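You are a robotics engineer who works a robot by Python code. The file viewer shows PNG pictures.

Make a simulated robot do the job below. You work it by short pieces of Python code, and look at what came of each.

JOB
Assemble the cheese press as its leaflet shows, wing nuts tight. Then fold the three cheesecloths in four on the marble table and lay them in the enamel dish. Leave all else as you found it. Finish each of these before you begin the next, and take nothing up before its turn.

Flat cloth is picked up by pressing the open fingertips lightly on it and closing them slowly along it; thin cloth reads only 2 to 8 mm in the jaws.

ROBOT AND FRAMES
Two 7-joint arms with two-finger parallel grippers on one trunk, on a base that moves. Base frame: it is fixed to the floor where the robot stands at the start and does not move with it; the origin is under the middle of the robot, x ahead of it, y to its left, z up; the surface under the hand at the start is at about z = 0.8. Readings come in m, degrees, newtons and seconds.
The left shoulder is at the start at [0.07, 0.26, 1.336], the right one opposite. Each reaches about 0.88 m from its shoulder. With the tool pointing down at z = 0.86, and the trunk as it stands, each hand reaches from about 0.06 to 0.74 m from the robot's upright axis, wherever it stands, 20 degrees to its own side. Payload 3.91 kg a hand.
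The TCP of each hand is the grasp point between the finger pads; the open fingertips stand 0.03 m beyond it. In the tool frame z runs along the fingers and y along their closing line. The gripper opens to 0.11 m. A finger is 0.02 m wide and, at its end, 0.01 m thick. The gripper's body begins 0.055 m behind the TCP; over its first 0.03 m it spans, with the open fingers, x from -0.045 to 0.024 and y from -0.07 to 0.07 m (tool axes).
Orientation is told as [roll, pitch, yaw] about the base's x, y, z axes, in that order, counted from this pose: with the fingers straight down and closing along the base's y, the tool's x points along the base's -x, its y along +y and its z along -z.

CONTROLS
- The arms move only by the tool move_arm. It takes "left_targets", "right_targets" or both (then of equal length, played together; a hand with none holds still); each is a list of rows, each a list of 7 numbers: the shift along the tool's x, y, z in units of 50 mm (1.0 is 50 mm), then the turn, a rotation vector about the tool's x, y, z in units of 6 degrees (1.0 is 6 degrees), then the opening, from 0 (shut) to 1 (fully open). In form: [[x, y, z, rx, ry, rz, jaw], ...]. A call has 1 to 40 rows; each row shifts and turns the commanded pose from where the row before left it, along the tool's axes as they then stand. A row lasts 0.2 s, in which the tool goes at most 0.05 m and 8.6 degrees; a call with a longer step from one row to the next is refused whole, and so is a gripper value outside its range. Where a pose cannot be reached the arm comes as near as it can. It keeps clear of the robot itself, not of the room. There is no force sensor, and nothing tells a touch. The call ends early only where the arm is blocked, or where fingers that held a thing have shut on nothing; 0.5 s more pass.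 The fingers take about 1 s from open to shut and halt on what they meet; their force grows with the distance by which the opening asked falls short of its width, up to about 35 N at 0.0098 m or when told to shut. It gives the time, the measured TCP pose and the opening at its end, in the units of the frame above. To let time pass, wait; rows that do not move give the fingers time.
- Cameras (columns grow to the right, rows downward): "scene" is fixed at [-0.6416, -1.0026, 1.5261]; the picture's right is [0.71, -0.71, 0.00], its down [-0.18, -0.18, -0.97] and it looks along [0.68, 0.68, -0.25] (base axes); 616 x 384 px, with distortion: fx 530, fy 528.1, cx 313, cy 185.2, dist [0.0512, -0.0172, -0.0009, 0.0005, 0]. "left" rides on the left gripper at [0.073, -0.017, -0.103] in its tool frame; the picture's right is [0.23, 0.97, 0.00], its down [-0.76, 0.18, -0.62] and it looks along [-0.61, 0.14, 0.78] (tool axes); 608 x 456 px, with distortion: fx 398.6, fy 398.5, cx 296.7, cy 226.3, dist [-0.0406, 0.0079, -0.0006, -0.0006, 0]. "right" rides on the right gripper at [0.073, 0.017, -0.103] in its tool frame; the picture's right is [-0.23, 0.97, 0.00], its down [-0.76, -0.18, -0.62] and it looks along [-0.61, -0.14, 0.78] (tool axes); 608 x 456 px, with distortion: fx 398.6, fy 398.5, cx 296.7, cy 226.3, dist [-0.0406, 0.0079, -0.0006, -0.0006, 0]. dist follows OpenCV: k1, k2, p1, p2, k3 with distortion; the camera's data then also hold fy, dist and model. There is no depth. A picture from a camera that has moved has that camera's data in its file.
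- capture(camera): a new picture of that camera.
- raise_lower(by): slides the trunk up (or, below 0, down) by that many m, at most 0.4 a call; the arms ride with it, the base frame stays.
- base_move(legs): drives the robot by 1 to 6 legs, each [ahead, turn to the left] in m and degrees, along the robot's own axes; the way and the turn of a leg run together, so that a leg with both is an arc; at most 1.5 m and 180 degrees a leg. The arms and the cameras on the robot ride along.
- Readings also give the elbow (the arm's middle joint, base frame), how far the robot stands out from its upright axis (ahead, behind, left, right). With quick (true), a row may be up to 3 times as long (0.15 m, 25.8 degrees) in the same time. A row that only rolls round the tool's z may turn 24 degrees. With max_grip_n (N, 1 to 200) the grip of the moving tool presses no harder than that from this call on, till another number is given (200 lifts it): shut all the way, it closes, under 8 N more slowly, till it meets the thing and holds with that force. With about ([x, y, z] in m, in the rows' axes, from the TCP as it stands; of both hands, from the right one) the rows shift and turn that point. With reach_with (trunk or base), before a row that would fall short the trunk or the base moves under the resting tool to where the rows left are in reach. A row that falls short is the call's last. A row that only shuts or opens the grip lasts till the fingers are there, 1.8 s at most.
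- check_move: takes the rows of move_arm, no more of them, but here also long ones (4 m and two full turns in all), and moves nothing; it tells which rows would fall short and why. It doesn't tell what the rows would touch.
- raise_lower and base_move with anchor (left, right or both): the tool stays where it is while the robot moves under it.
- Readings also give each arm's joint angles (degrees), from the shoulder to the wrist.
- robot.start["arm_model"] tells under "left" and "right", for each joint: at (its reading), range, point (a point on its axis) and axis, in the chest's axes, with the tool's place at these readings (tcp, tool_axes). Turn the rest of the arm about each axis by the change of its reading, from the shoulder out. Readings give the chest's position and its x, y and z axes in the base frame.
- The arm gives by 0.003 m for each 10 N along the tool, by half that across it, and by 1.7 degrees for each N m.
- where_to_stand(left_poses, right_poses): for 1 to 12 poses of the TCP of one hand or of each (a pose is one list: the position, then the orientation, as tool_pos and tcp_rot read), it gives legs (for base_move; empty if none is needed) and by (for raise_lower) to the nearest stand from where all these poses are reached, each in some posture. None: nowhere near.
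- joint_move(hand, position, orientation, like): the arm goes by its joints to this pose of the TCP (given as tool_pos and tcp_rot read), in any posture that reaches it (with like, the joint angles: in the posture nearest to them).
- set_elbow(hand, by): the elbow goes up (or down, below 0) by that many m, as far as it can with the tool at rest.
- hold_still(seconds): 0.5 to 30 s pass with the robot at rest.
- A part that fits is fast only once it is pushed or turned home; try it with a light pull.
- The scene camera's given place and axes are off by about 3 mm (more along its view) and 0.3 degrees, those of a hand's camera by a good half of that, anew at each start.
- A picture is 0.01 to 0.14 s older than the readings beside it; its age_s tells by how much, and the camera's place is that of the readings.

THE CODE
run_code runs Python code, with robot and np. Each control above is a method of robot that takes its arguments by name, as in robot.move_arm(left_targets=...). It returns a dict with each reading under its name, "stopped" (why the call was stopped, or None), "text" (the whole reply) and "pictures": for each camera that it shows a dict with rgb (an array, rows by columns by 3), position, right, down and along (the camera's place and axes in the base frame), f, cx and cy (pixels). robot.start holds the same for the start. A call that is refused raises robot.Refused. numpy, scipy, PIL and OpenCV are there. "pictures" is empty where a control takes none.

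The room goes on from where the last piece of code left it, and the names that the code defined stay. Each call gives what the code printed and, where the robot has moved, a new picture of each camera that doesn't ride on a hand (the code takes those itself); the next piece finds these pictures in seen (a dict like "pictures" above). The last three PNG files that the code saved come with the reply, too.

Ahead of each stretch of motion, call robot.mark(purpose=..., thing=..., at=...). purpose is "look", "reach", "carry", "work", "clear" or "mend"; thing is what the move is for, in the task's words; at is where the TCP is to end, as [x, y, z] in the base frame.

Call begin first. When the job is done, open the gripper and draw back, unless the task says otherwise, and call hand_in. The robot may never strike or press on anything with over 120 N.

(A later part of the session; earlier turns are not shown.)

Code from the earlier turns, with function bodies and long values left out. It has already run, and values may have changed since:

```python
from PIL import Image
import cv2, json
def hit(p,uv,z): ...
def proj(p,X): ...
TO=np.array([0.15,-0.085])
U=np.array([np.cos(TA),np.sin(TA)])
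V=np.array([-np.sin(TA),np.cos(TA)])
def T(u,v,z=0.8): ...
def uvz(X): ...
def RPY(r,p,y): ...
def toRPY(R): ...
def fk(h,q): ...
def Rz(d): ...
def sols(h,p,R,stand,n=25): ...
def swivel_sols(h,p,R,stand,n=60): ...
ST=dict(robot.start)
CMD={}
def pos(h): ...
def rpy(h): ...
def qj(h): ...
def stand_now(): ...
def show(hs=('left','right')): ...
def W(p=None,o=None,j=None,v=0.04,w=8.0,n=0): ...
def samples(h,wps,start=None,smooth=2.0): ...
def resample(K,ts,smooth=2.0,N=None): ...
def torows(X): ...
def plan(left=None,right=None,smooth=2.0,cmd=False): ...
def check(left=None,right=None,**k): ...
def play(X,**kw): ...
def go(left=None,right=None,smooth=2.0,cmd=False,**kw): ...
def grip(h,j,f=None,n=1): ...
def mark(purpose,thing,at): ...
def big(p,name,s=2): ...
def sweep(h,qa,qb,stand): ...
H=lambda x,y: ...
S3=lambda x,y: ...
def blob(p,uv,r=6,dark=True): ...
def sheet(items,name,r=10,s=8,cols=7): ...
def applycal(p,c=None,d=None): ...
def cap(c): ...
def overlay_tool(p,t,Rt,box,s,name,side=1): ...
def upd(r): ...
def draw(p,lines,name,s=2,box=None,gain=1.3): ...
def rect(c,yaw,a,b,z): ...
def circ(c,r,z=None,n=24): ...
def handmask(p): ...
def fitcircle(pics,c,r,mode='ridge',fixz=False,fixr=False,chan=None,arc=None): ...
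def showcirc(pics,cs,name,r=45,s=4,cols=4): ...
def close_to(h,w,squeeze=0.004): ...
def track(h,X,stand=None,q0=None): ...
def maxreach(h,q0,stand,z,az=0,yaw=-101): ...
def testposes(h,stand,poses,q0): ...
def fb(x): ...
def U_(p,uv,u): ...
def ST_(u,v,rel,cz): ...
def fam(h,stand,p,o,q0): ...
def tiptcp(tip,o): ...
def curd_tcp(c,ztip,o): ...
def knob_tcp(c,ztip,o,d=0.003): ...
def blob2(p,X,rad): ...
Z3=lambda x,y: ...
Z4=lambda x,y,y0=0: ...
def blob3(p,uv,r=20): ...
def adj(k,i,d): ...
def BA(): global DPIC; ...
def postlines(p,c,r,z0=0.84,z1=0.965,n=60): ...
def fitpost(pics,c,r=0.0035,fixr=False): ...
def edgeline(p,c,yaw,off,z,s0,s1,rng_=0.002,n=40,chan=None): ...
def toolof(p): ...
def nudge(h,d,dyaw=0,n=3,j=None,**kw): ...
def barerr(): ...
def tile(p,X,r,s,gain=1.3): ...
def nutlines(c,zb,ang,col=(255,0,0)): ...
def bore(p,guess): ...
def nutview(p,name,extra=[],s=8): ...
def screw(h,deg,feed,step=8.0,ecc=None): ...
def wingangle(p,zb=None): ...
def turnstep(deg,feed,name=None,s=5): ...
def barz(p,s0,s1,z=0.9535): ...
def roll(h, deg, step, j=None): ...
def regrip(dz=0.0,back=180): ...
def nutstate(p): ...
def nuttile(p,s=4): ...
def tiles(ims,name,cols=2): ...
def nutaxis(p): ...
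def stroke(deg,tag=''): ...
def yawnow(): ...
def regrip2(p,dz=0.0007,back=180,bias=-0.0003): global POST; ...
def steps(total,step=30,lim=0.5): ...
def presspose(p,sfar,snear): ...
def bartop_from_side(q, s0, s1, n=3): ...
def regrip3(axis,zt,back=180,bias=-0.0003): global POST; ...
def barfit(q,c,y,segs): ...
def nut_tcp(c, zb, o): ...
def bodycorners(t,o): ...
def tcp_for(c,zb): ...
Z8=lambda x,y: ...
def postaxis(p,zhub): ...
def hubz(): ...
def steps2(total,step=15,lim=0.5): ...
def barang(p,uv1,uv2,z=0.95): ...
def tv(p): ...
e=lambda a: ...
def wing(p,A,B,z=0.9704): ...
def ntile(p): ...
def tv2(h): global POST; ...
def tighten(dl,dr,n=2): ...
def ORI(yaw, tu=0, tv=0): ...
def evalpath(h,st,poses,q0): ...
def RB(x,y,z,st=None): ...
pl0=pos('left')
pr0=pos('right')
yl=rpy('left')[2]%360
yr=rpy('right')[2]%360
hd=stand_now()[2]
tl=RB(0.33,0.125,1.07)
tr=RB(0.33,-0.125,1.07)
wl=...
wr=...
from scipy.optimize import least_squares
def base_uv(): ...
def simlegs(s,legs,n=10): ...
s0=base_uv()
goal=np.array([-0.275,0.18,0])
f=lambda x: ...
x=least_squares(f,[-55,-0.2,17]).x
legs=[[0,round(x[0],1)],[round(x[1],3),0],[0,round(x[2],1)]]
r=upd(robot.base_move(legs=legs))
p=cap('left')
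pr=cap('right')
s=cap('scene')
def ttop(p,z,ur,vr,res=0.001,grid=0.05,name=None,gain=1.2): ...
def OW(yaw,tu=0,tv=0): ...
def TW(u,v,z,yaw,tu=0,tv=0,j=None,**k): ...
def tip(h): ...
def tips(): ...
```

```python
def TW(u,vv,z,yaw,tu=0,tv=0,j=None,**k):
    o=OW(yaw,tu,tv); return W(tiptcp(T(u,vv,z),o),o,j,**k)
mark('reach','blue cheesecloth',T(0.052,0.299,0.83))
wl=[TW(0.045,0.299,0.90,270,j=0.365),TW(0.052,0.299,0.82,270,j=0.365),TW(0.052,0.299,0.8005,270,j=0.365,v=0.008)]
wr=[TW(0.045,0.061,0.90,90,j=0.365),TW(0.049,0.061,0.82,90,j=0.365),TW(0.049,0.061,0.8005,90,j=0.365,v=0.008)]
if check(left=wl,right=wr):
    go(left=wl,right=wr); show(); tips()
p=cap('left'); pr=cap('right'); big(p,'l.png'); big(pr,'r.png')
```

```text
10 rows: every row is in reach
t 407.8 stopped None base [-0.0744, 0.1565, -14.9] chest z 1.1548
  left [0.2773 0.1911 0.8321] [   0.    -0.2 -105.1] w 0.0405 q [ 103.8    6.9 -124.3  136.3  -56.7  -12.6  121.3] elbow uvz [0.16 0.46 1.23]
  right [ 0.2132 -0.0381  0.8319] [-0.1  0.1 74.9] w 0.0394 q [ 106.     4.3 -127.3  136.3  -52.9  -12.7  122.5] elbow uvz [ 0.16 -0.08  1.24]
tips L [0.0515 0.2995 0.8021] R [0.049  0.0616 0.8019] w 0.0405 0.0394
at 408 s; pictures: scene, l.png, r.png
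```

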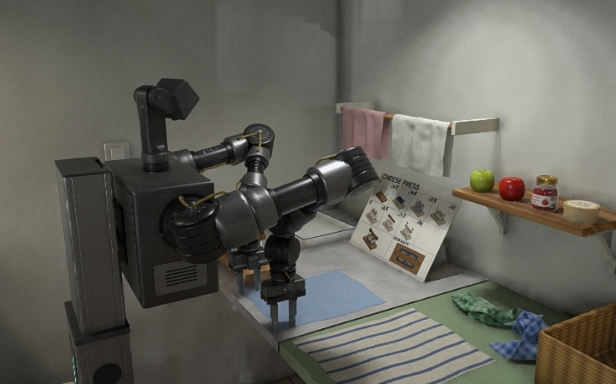

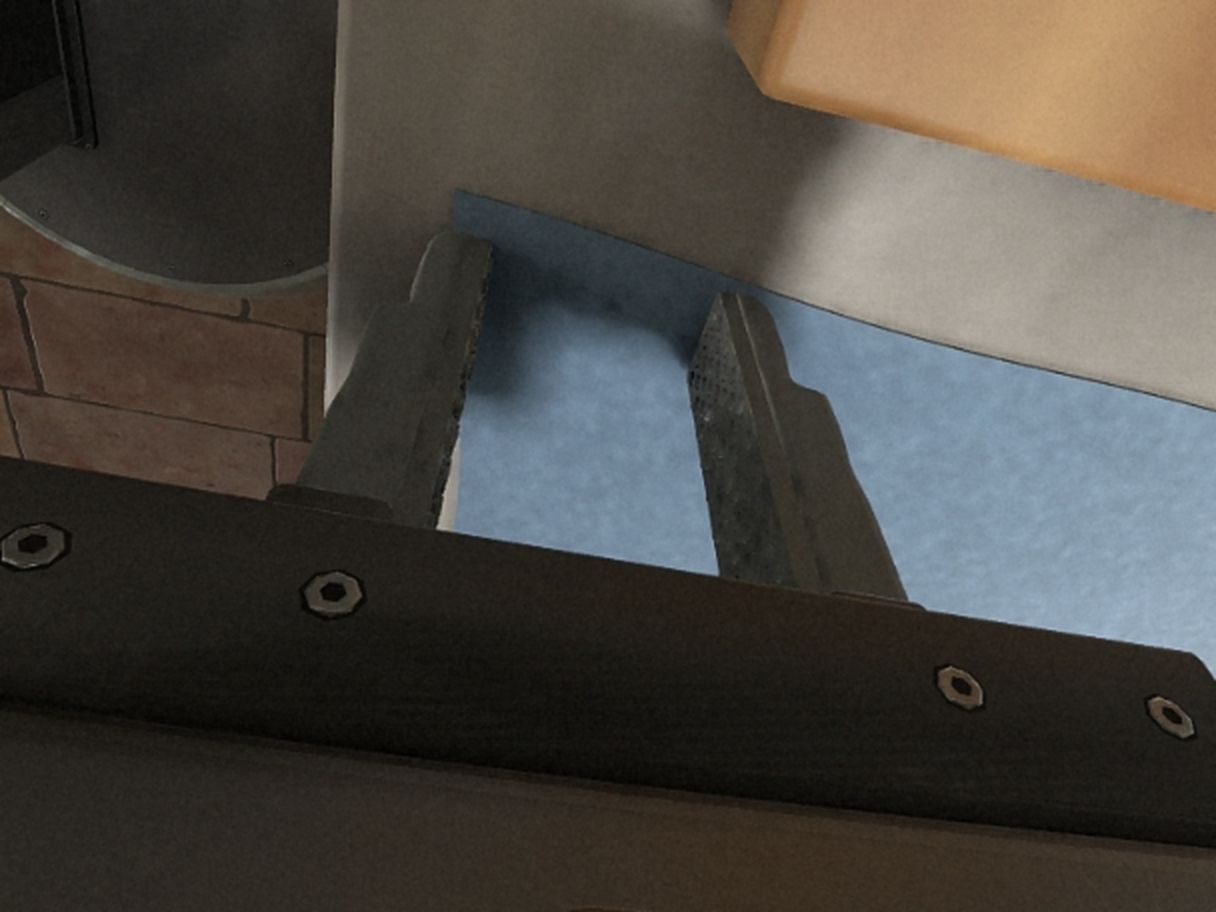

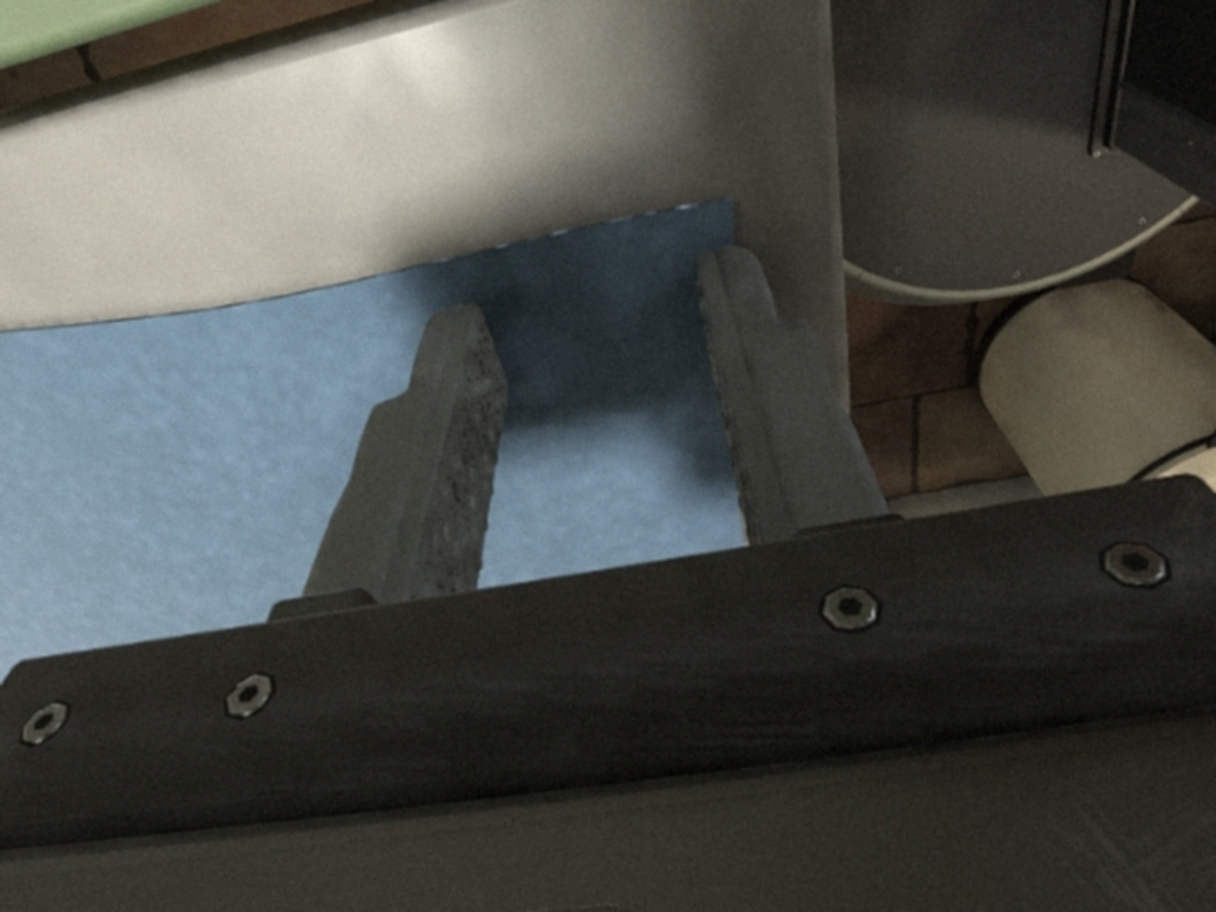

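```python
def pinch(shift,w0,n=6):
    # shift: dict hand -> base-frame vector over the closing
    X={}
    for h,d in shift.items():
        p0,o0=CMD[h]; ws=np.r_[np.linspace(w0,0.010,n),0.0]
        X[h]=np.array([np.r_[p0+np.array(d)*min(1,(w0-w)/(w0-0.004)),o0,w/0.11] for w in ws]+[np.r_[p0+np.array(d),o0,0]])
    return play(X)
U3=np.r_[U,0]; V3=np.r_[V,0]
mark('work','blue cheesecloth',T(0.07,0.299,0.83))
pinch({'left':0.017*U3,'right':0.017*U3},0.040); tips()
p=cap('left'); pr=cap('right'); big(p,'l.png'); big(pr,'r.png')
```

```text
tips L [0.0673 0.2986 0.802 ] R [0.0649 0.0617 0.802 ] w 0.0007 0.0027
at 409 s; pictures: scene, l.png, r.png
```

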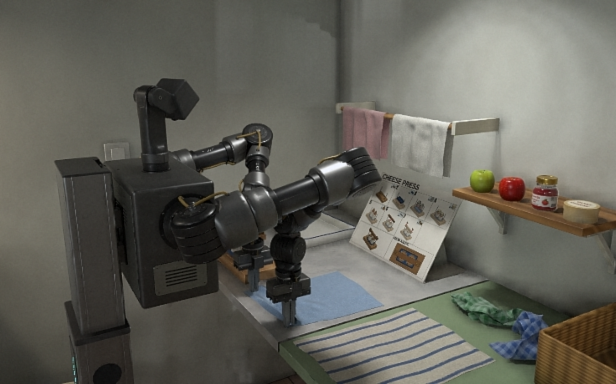

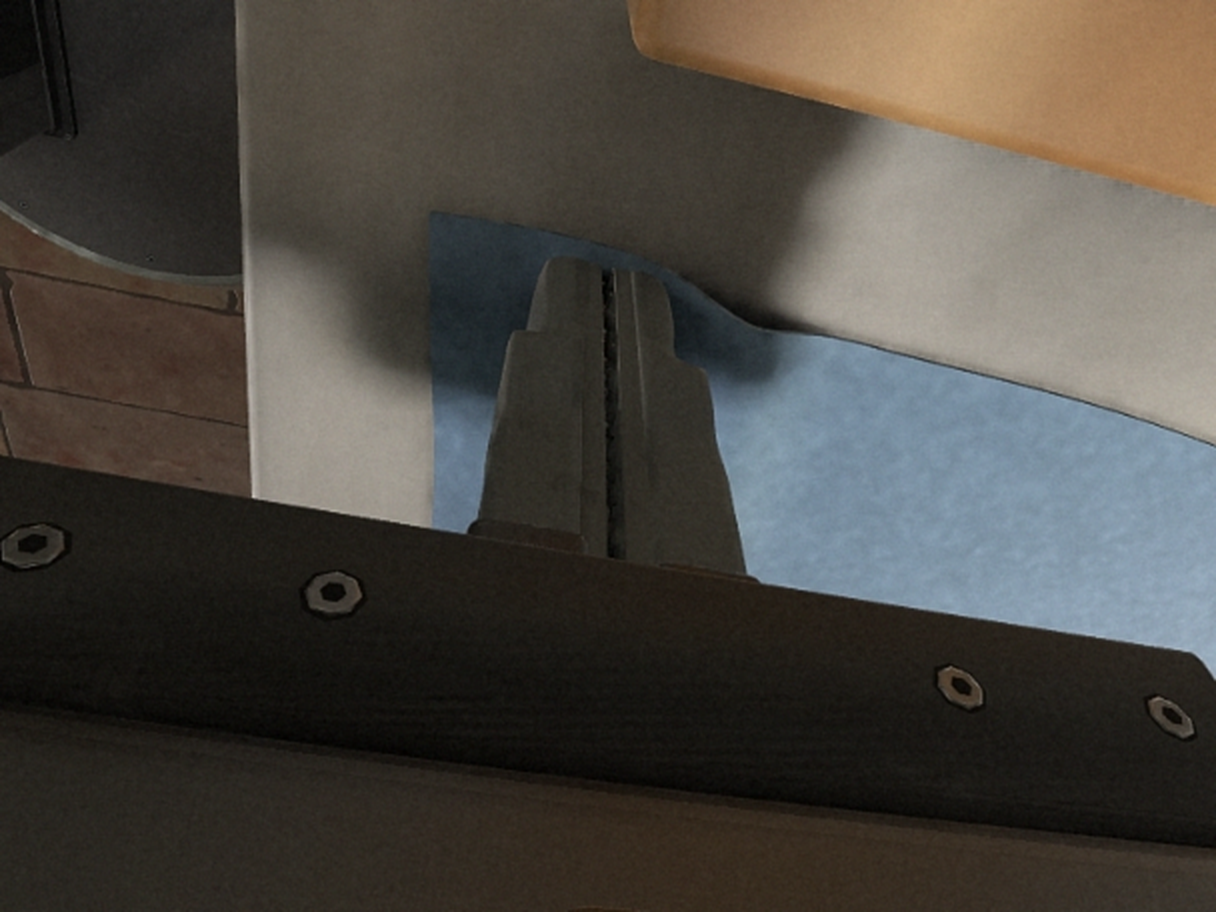

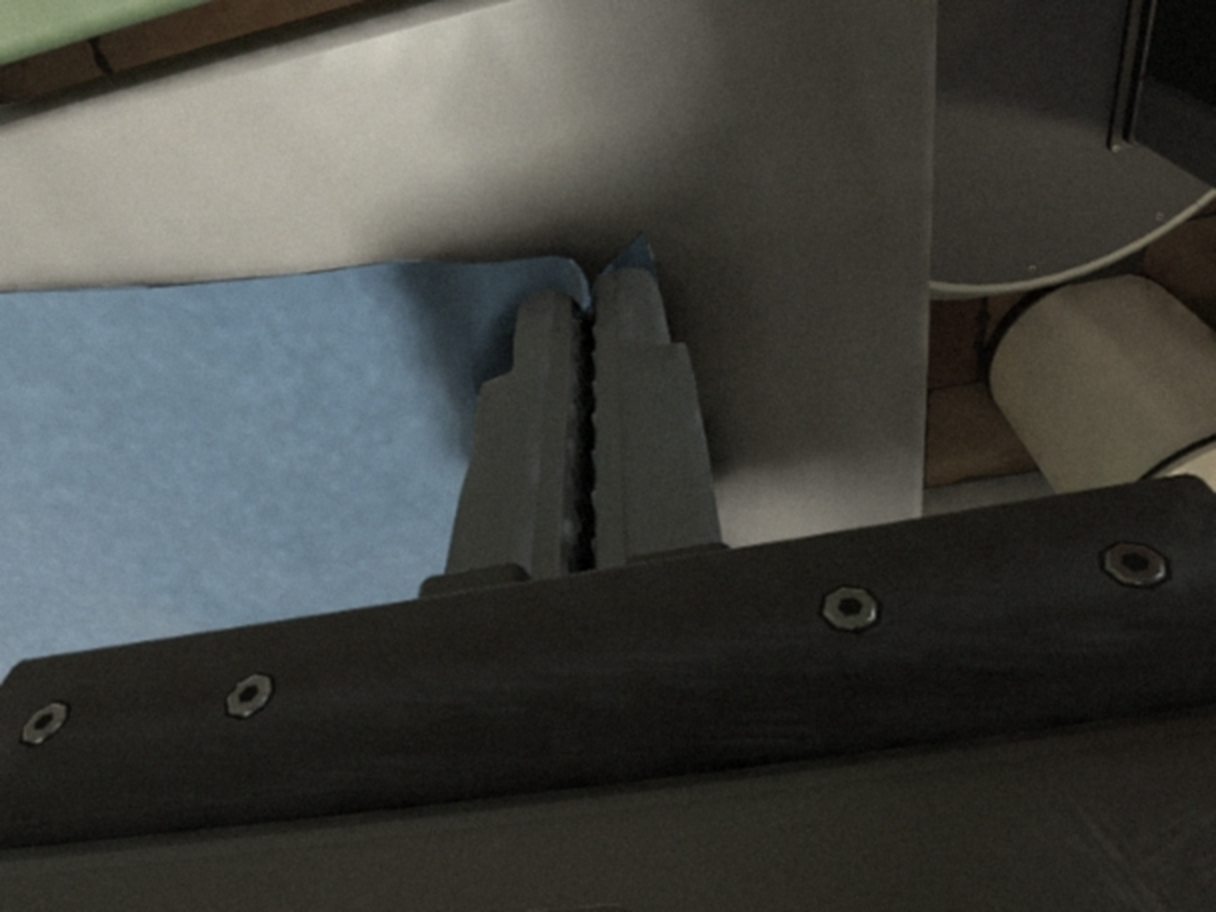

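```python
print(uvz(hit(p,H(431,212),0.802)),uvz(hit(p,H(433,520),0.802)),uvz(hit(p,H(600,245),0.802)),uvz(hit(p,H(1000,378),0.802)))
print(uvz(hit(pr,H(643,233),0.802)),uvz(hit(pr,H(560,256),0.802)),uvz(hit(pr,H(100,288),0.802)))
A=np.clip(cv2.resize(p['rgb'][80:220,190:430],None,fx=5,fy=5,interpolation=cv2.INTER_CUBIC)*2.0,0,255).astype(np.uint8)
B=np.clip(cv2.resize(pr['rgb'][80:220,130:370],None,fx=5,fy=5,interpolation=cv2.INTER_CUBIC)*2.0,0,255).astype(np.uint8)
tiles([A,B],'l.png',1)
for q in (p,pr): print(uvz(toolof(q)[0]),toRPY(toolof(q)[1]))
```

```text
[0.0357 0.3114 0.802 ] [0.0441 0.2379 0.802 ] [0.0654 0.3122 0.802 ] [0.1501 0.3038 0.802 ]
[0.0531 0.0465 0.802 ] [0.0684 0.0474 0.802 ] [0.1533 0.0338 0.802 ]
[0.0678 0.2991 0.8321] [  -0.00880101   -0.45398506 -104.79676859]
[0.0651 0.062  0.832 ] [-0.09183328 -0.19018707 75.14706225]
at 409 s; pictures: l.png
```

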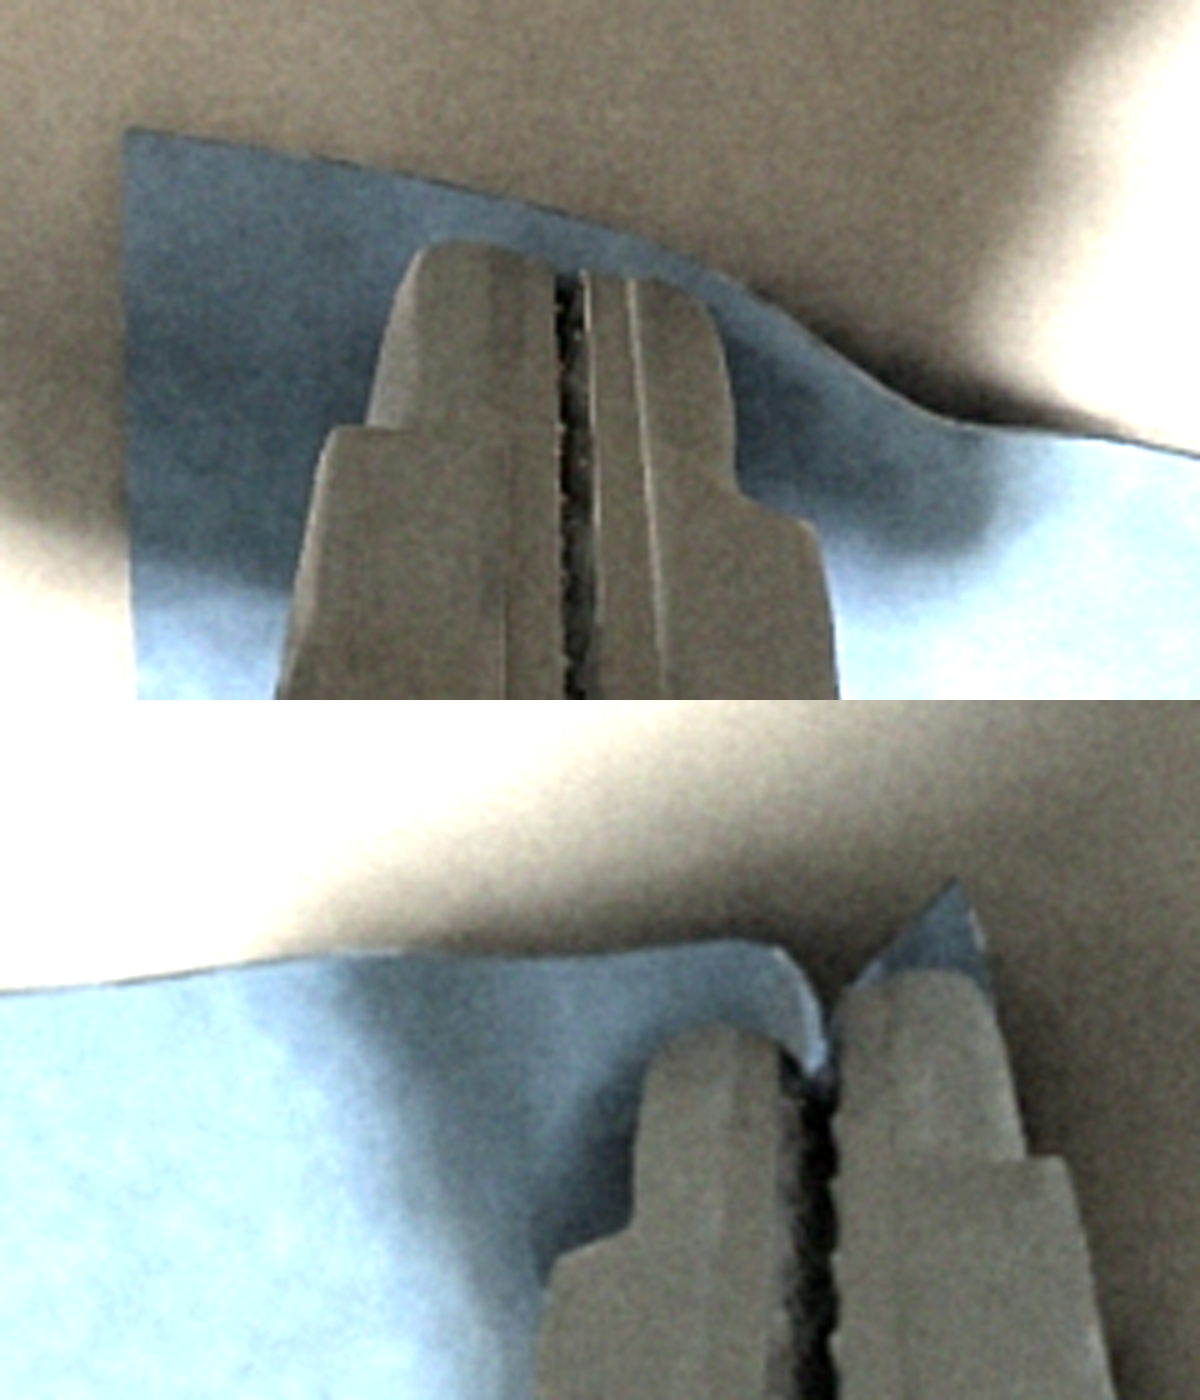

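```python
mark('mend','blue cheesecloth',T(0.069,0.294,0.829))
go(left=[TW(0.068,0.298,0.812,270,j=0.0,v=0.012),TW(0.069,0.294,0.816,270,j=0.46,n=3),TW(0.069,0.294,0.7982,270,-0.3,j=0.46,v=0.008)],cmd=True); tips(); print(rpy('left'))
pinch({'left':0.008*U3},0.05,8); tips(); print(rpy('left'))
p=cap('left'); big(p,'l.png')
```

```text
tips L [0.0687 0.2943 0.8024] R [0.0654 0.0617 0.802 ] w 0.0496 0.0027
[   0.5   -0.1 -104.8]
tips L [0.0759 0.2938 0.8019] R [0.0654 0.0616 0.802 ] w 0.0031 0.0027
[  -0.1   -0.4 -104.8]
at 418 s; pictures: scene, l.png
```

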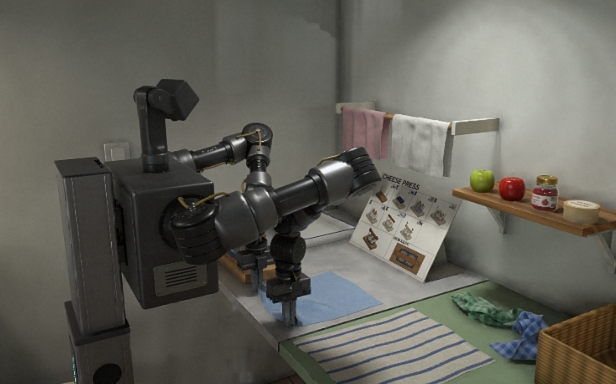

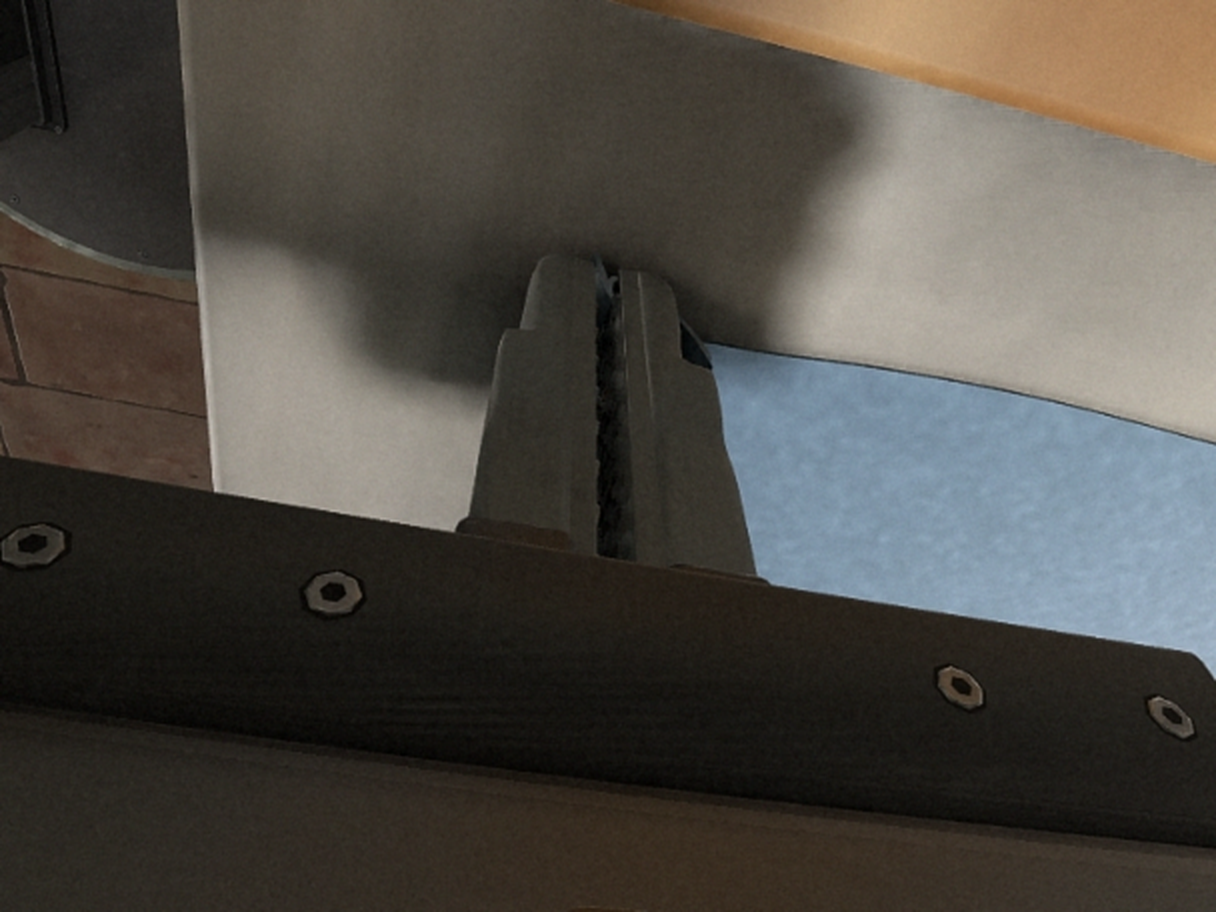

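```python
mark('work','blue cheesecloth',T(0.13,0.294,0.925))
wl=[TW(0.077,0.294,0.815,270,v=0.012),TW(0.088,0.294,0.86,270,v=0.025),TW(0.13,0.294,0.895,270,-5,v=0.025)]
wr=[TW(0.066,0.061,0.815,90,v=0.012),TW(0.080,0.061,0.86,90,v=0.025),TW(0.13,0.061,0.895,90,-5,v=0.025)]
if check(left=wl,right=wr,cmd=True):
    go(left=wl,right=wr,cmd=True); tips()
p=cap('left'); pr=cap('right'); big(p,'l.png'); big(pr,'r.png')
```

```text
8 rows: every row is in reach
tips L [0.1296 0.2944 0.8949] R [0.1297 0.0617 0.8956] w 0.0031 0.0027
at 420 s; pictures: scene, l.png, r.png
```

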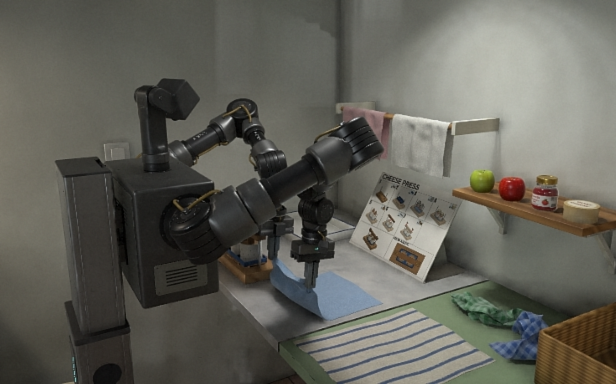

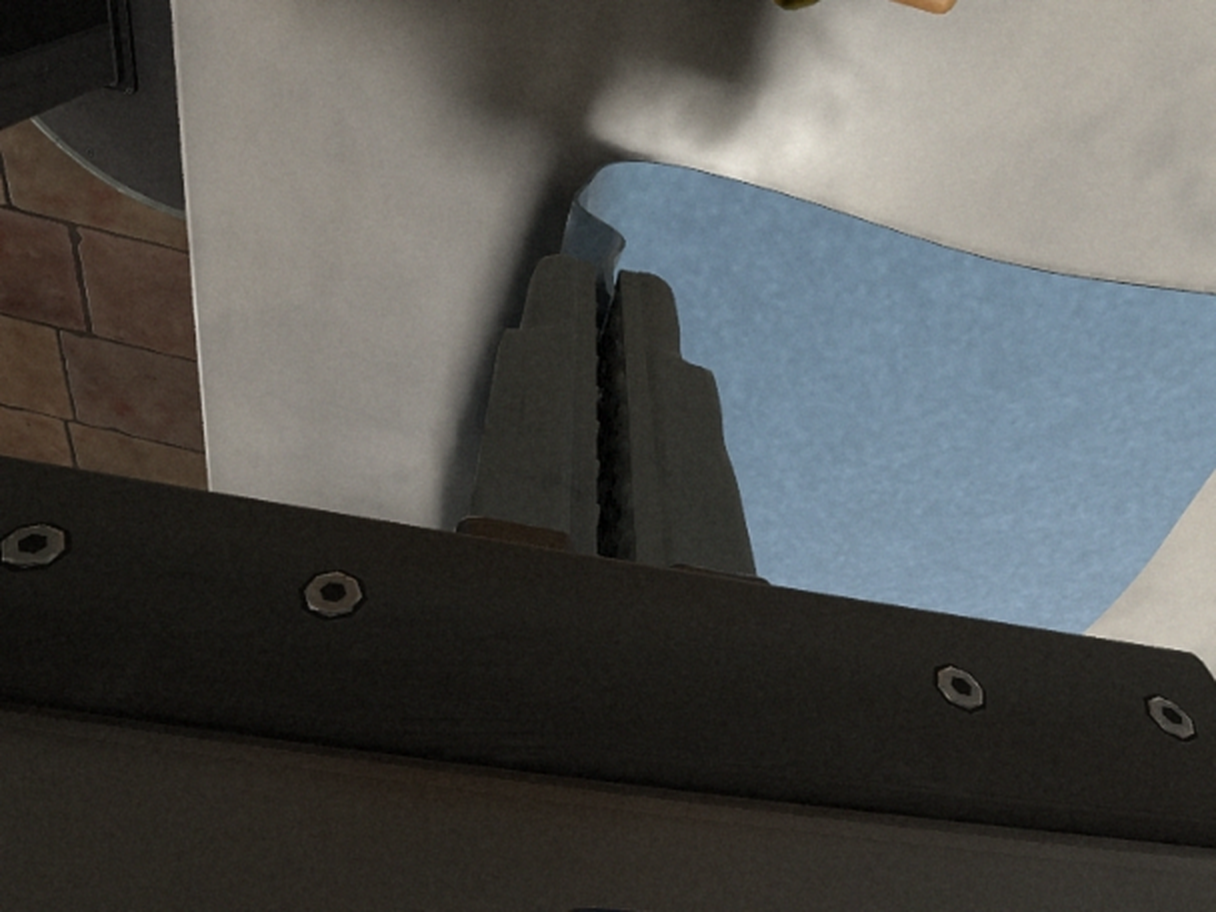

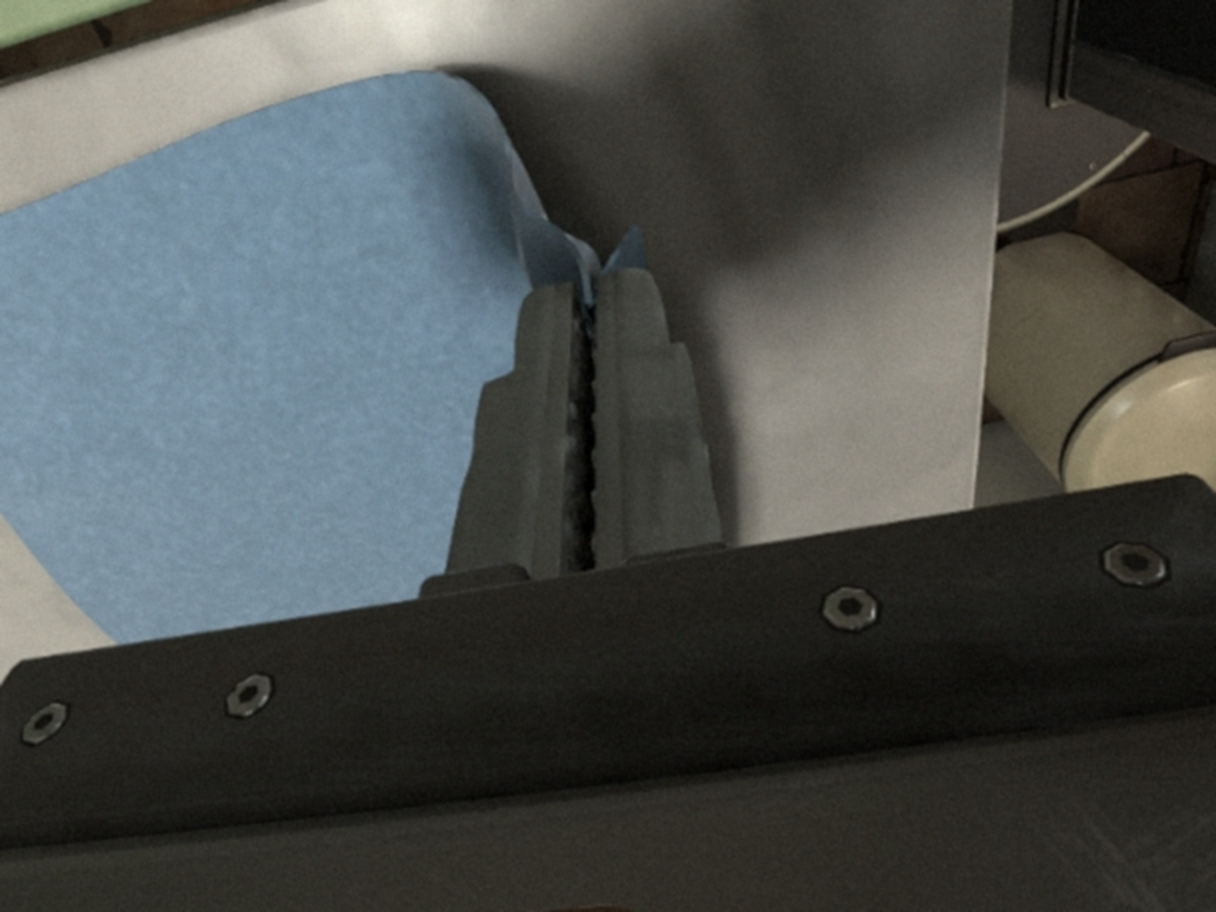

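```python
mark('work','blue cheesecloth',T(0.27,0.294,0.925))
r=upd(robot.base_move(legs=[[0.14,0]])); CMD.clear(); print(r['stopped'],base_uv()); tips(); show()
p=cap('left'); pr=cap('right')
tiles([ttop(q,0.802,(0.1,0.45),(-0.03,0.38),0.0007) for q in (p,pr)],'s.png'); big(p,'l.png'); big(pr,'r.png')
```

```text
None [-0.1347  0.1789 -0.1   ]
tips L [0.2691 0.2933 0.8959] R [0.2681 0.0603 0.8965] w 0.0031 0.0027
t 421.7 stopped None base [0.0662, 0.1227, -15.1] chest z 1.1545
  left [0.4882 0.1281 0.9258] [  -4.6   -0.2 -105. ] w 0.0031 q [ 116.3   13.9 -119.4  122.5  -56.4   14.7  105.3] elbow uvz [0.28 0.5  1.31]
  right [ 0.427  -0.0967  0.9264] [ 4.8  0.1 74.9] w 0.0027 q [ 118.4   12.9 -122.5  122.7  -53.    15.4  105.3] elbow uvz [ 0.27 -0.14  1.32]
at 422 s; pictures: scene, s.png, l.png, r.png
```

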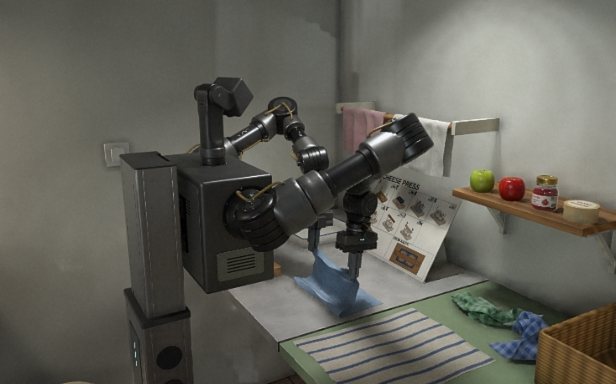

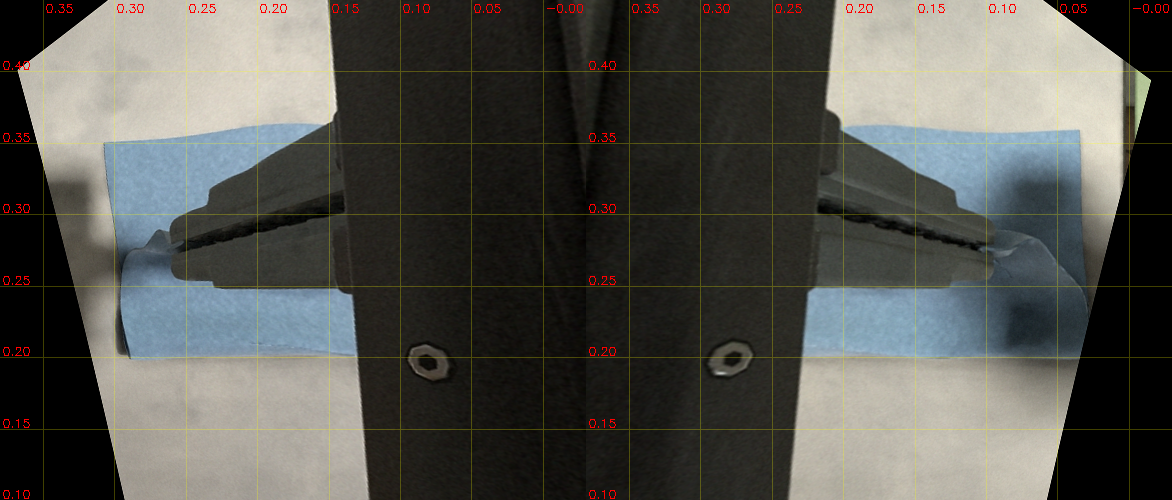

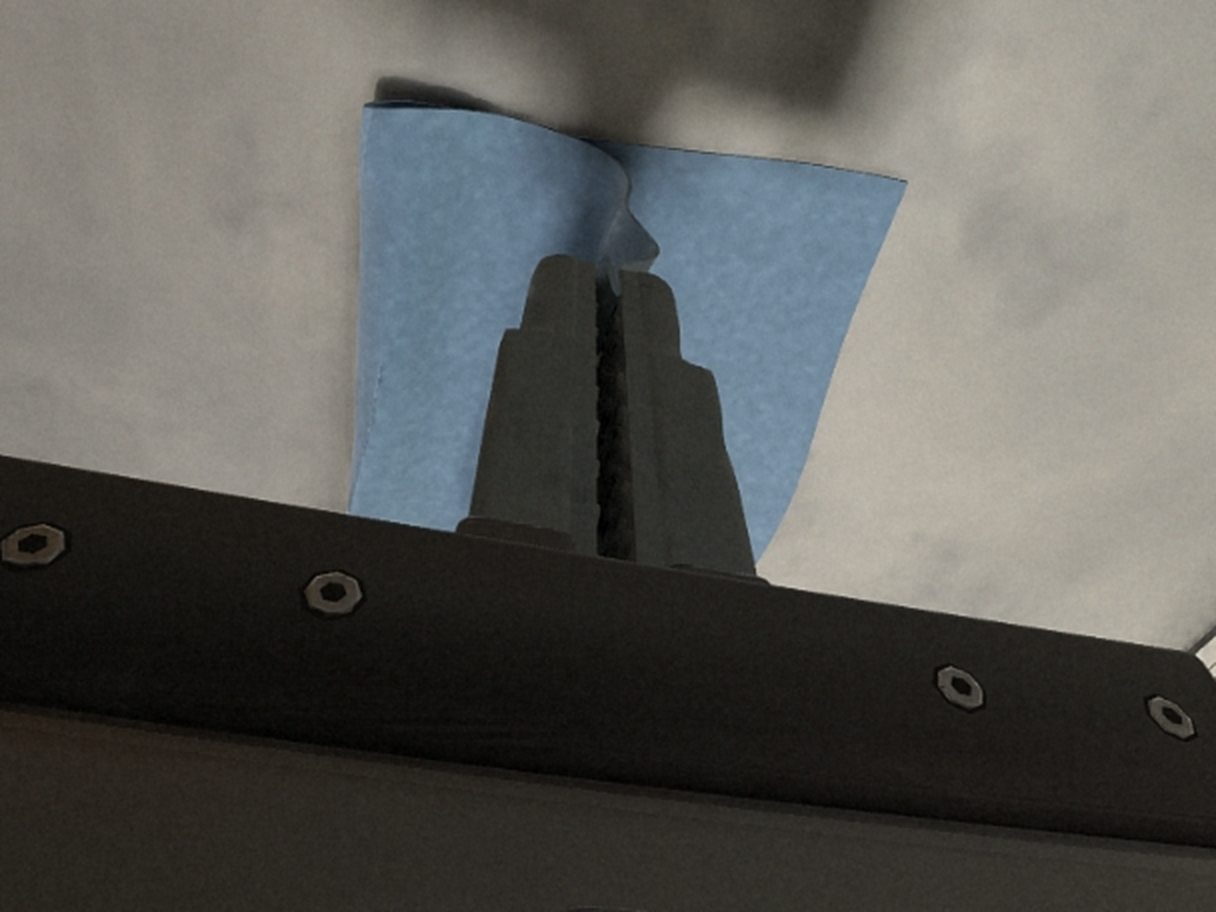

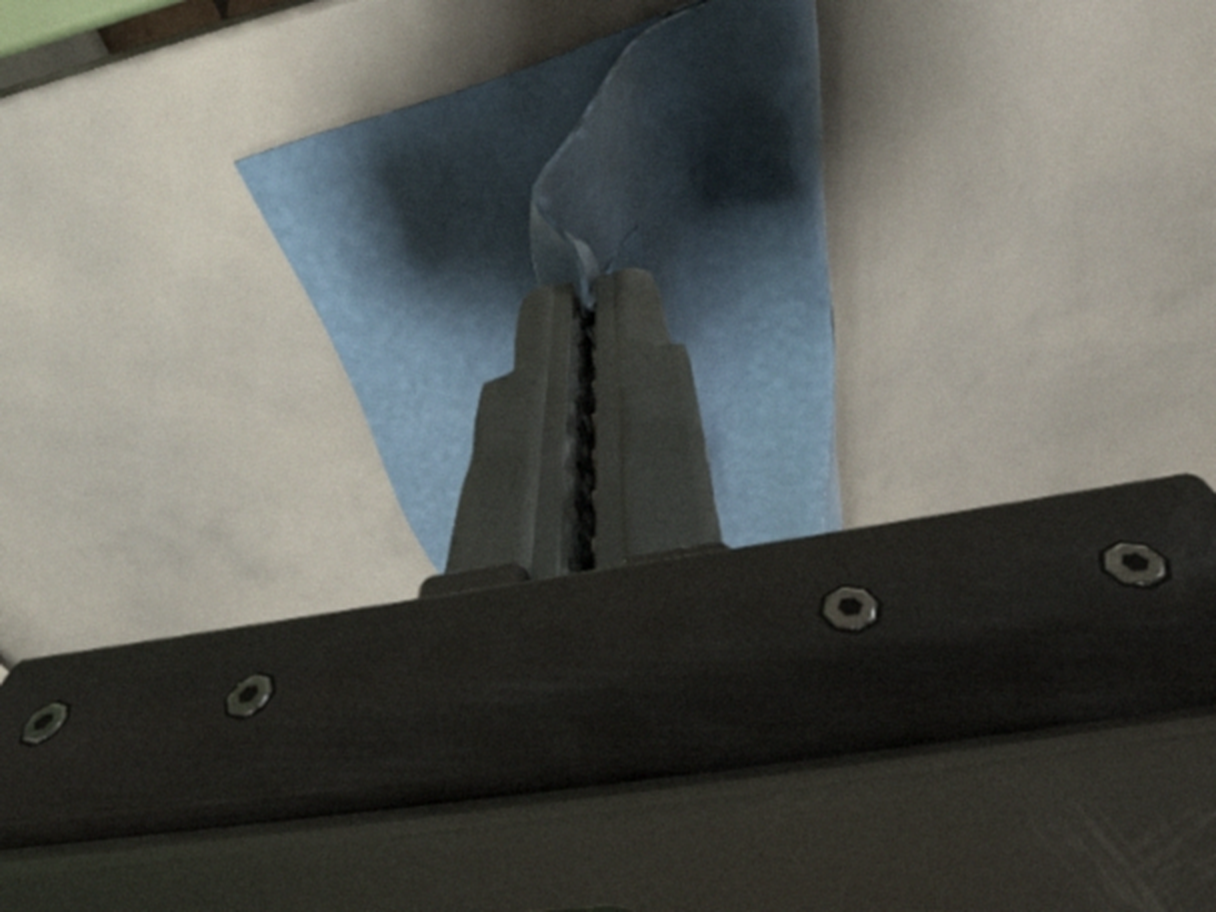

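```python
mark('work','blue cheesecloth',T(0.27,0.294,0.86))
def pair(path,vl,vr,yl=270,yr=90,dur=0.0,j=None,**k):
    return [TW(u,vl,z,yl,t,j=j,**k) for u,z,t in path],[TW(u+dur,vr,z,yr,t,j=j,**k) for u,z,t in path]
path=[(0.235,0.935,-12),(0.195,0.945,-20),(0.155,0.935,-25),(0.145,0.895,-28),(0.20,0.87,-30),(0.255,0.835,-32)]
wl,wr=pair(path,0.293,0.057,dur=0.012,v=0.022)
if check(left=wl,right=wr):
    go(left=wl,right=wr); tips()
p=cap('left'); pr=cap('right')
tiles([ttop(q,0.802,(0.1,0.45),(-0.03,0.38),0.0007) for q in (p,pr)],'s.png'); big(p,'l.png'); big(pr,'r.png')
```

```text
16 rows: every row is in reach
tips L [0.257  0.2932 0.8336] R [0.2687 0.057  0.8336] w 0.0031 0.0027
at 426 s; pictures: scene, s.png, l.png, r.png
```

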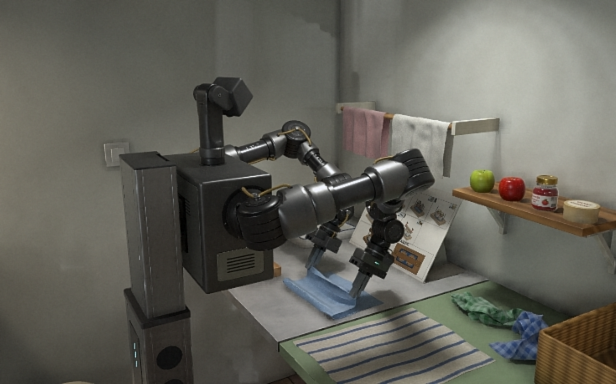

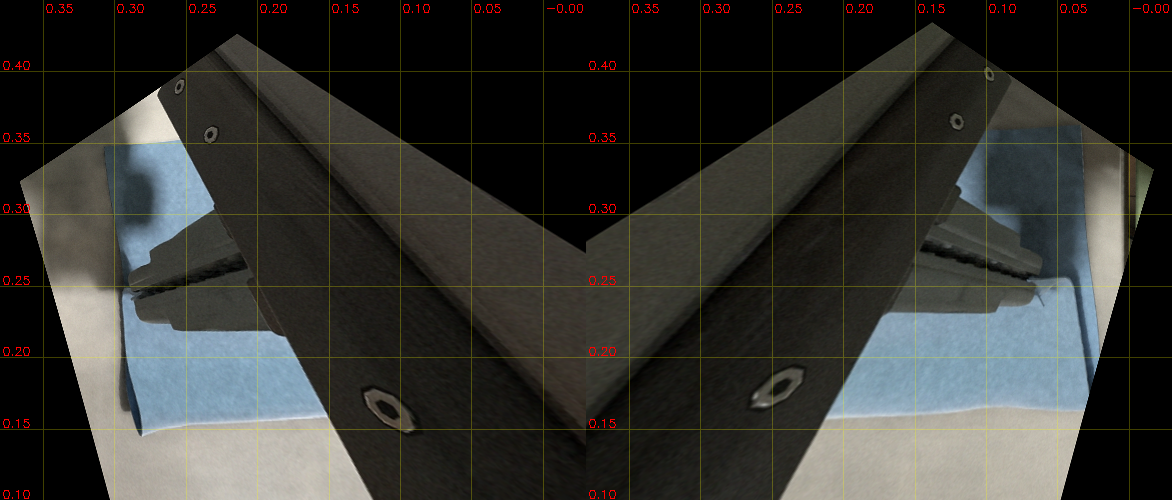

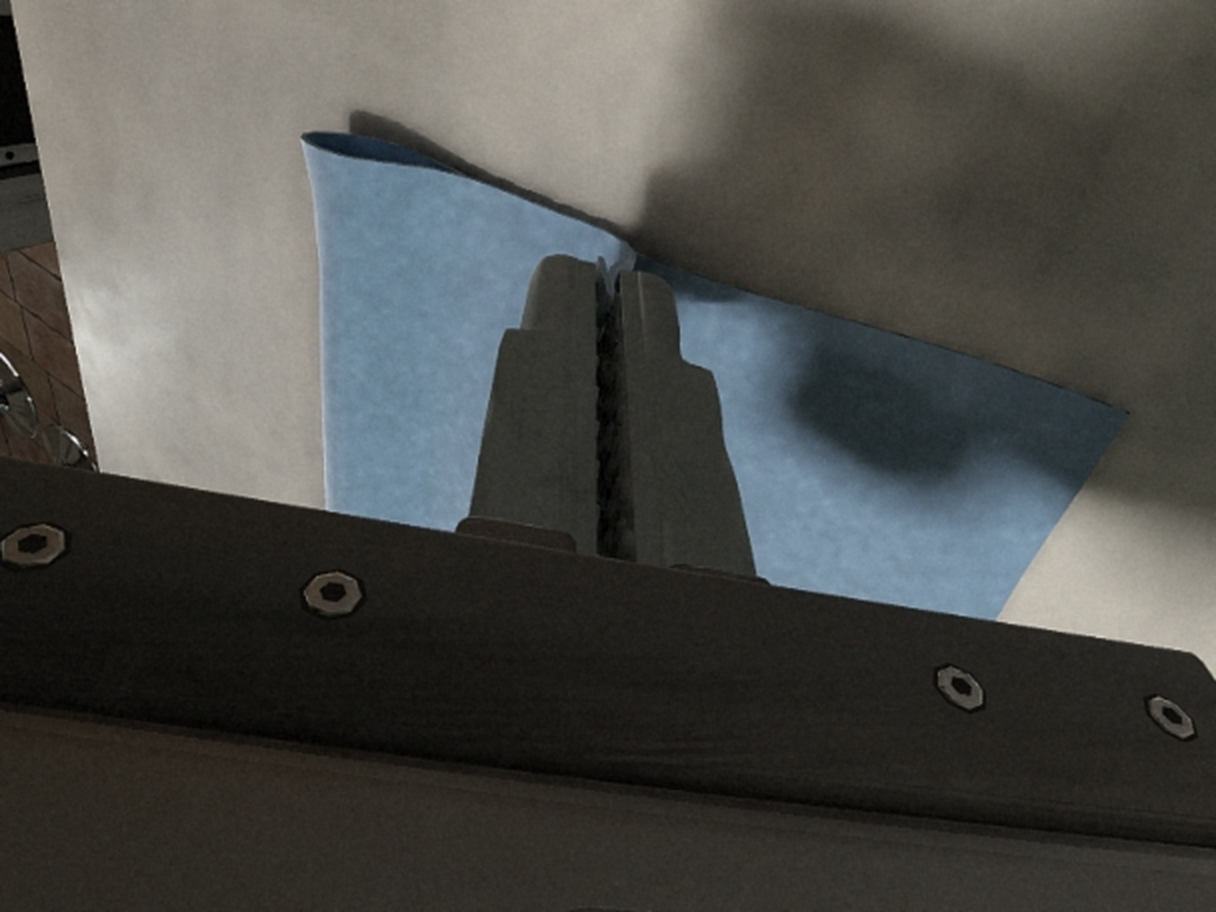

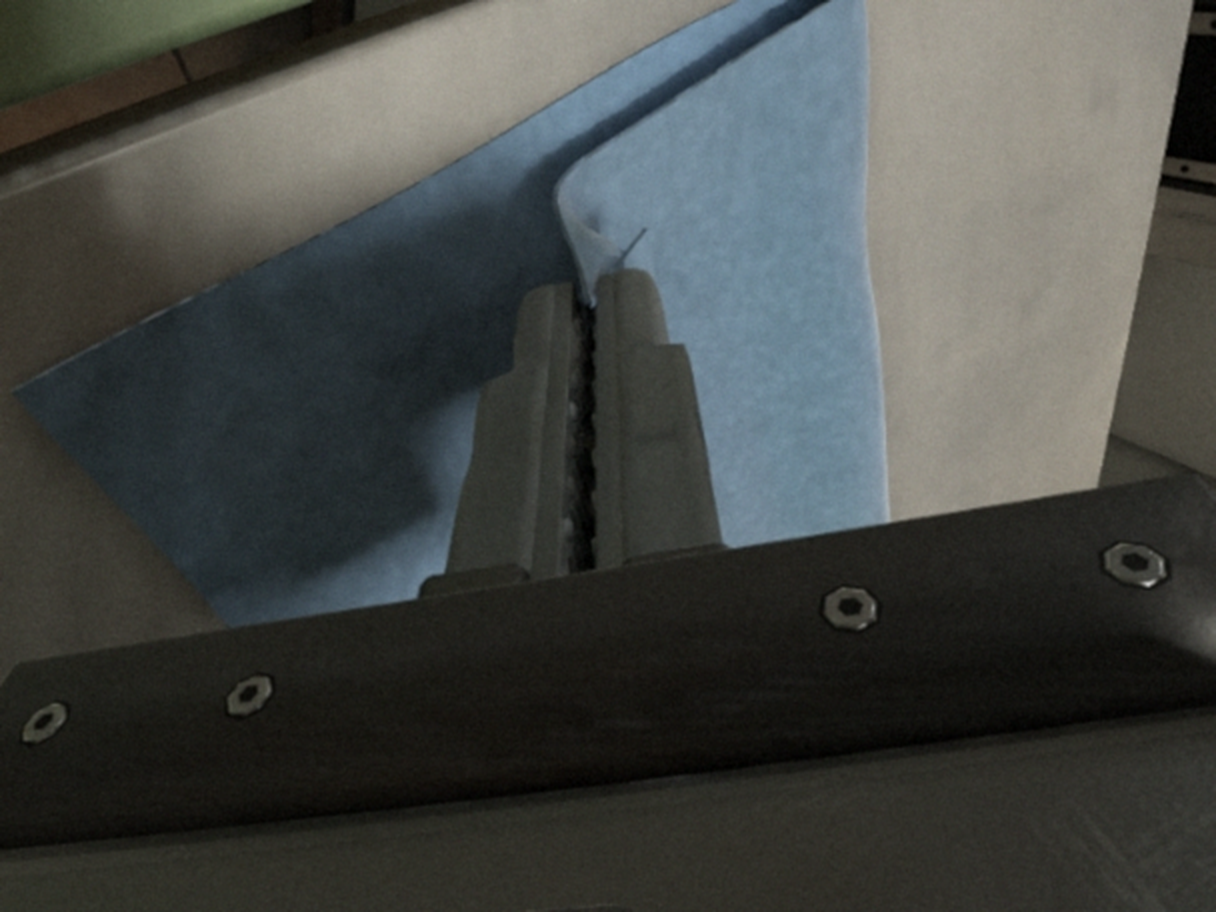

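```python
mark('work','blue cheesecloth',T(0.31,0.295,0.84))
wl=[TW(0.297,0.296,0.815,270,-38,v=0.014)]; wr=[TW(0.322,0.053,0.815,90,-38,v=0.014)]
if check(left=wl,right=wr,cmd=True):
    go(left=wl,right=wr,cmd=True); tips(); show()
p=cap('left'); pr=cap('right')
tiles([ttop(q,0.805,(0.1,0.45),(-0.03,0.38),0.0007) for q in (p,pr)],'s.png'); big(p,'l.png'); big(pr,'r.png')
```

```text
7 rows: every row is in reach
tips L [0.2987 0.2949 0.8141] R [0.3234 0.054  0.8135] w 0.0031 0.0027
t 427.5 stopped None base [0.0662, 0.1228, -15.2] chest z 1.1551
  left [0.5327 0.1178 0.8377] [ -38.    0. -105.] w 0.0031 q [  98.1    3.8 -129.9   78.7  -65.    51.8   70.1] elbow uvz [0.31 0.44 1.19]
  right [ 0.4943 -0.1215  0.837 ] [38.3 -0.2 74.7] w 0.0027 q [  98.     0.5 -135.1   70.4  -66.    57.7   63.3] elbow uvz [ 0.31 -0.06  1.19]
at 428 s; pictures: scene, s.png, l.png, r.png
```

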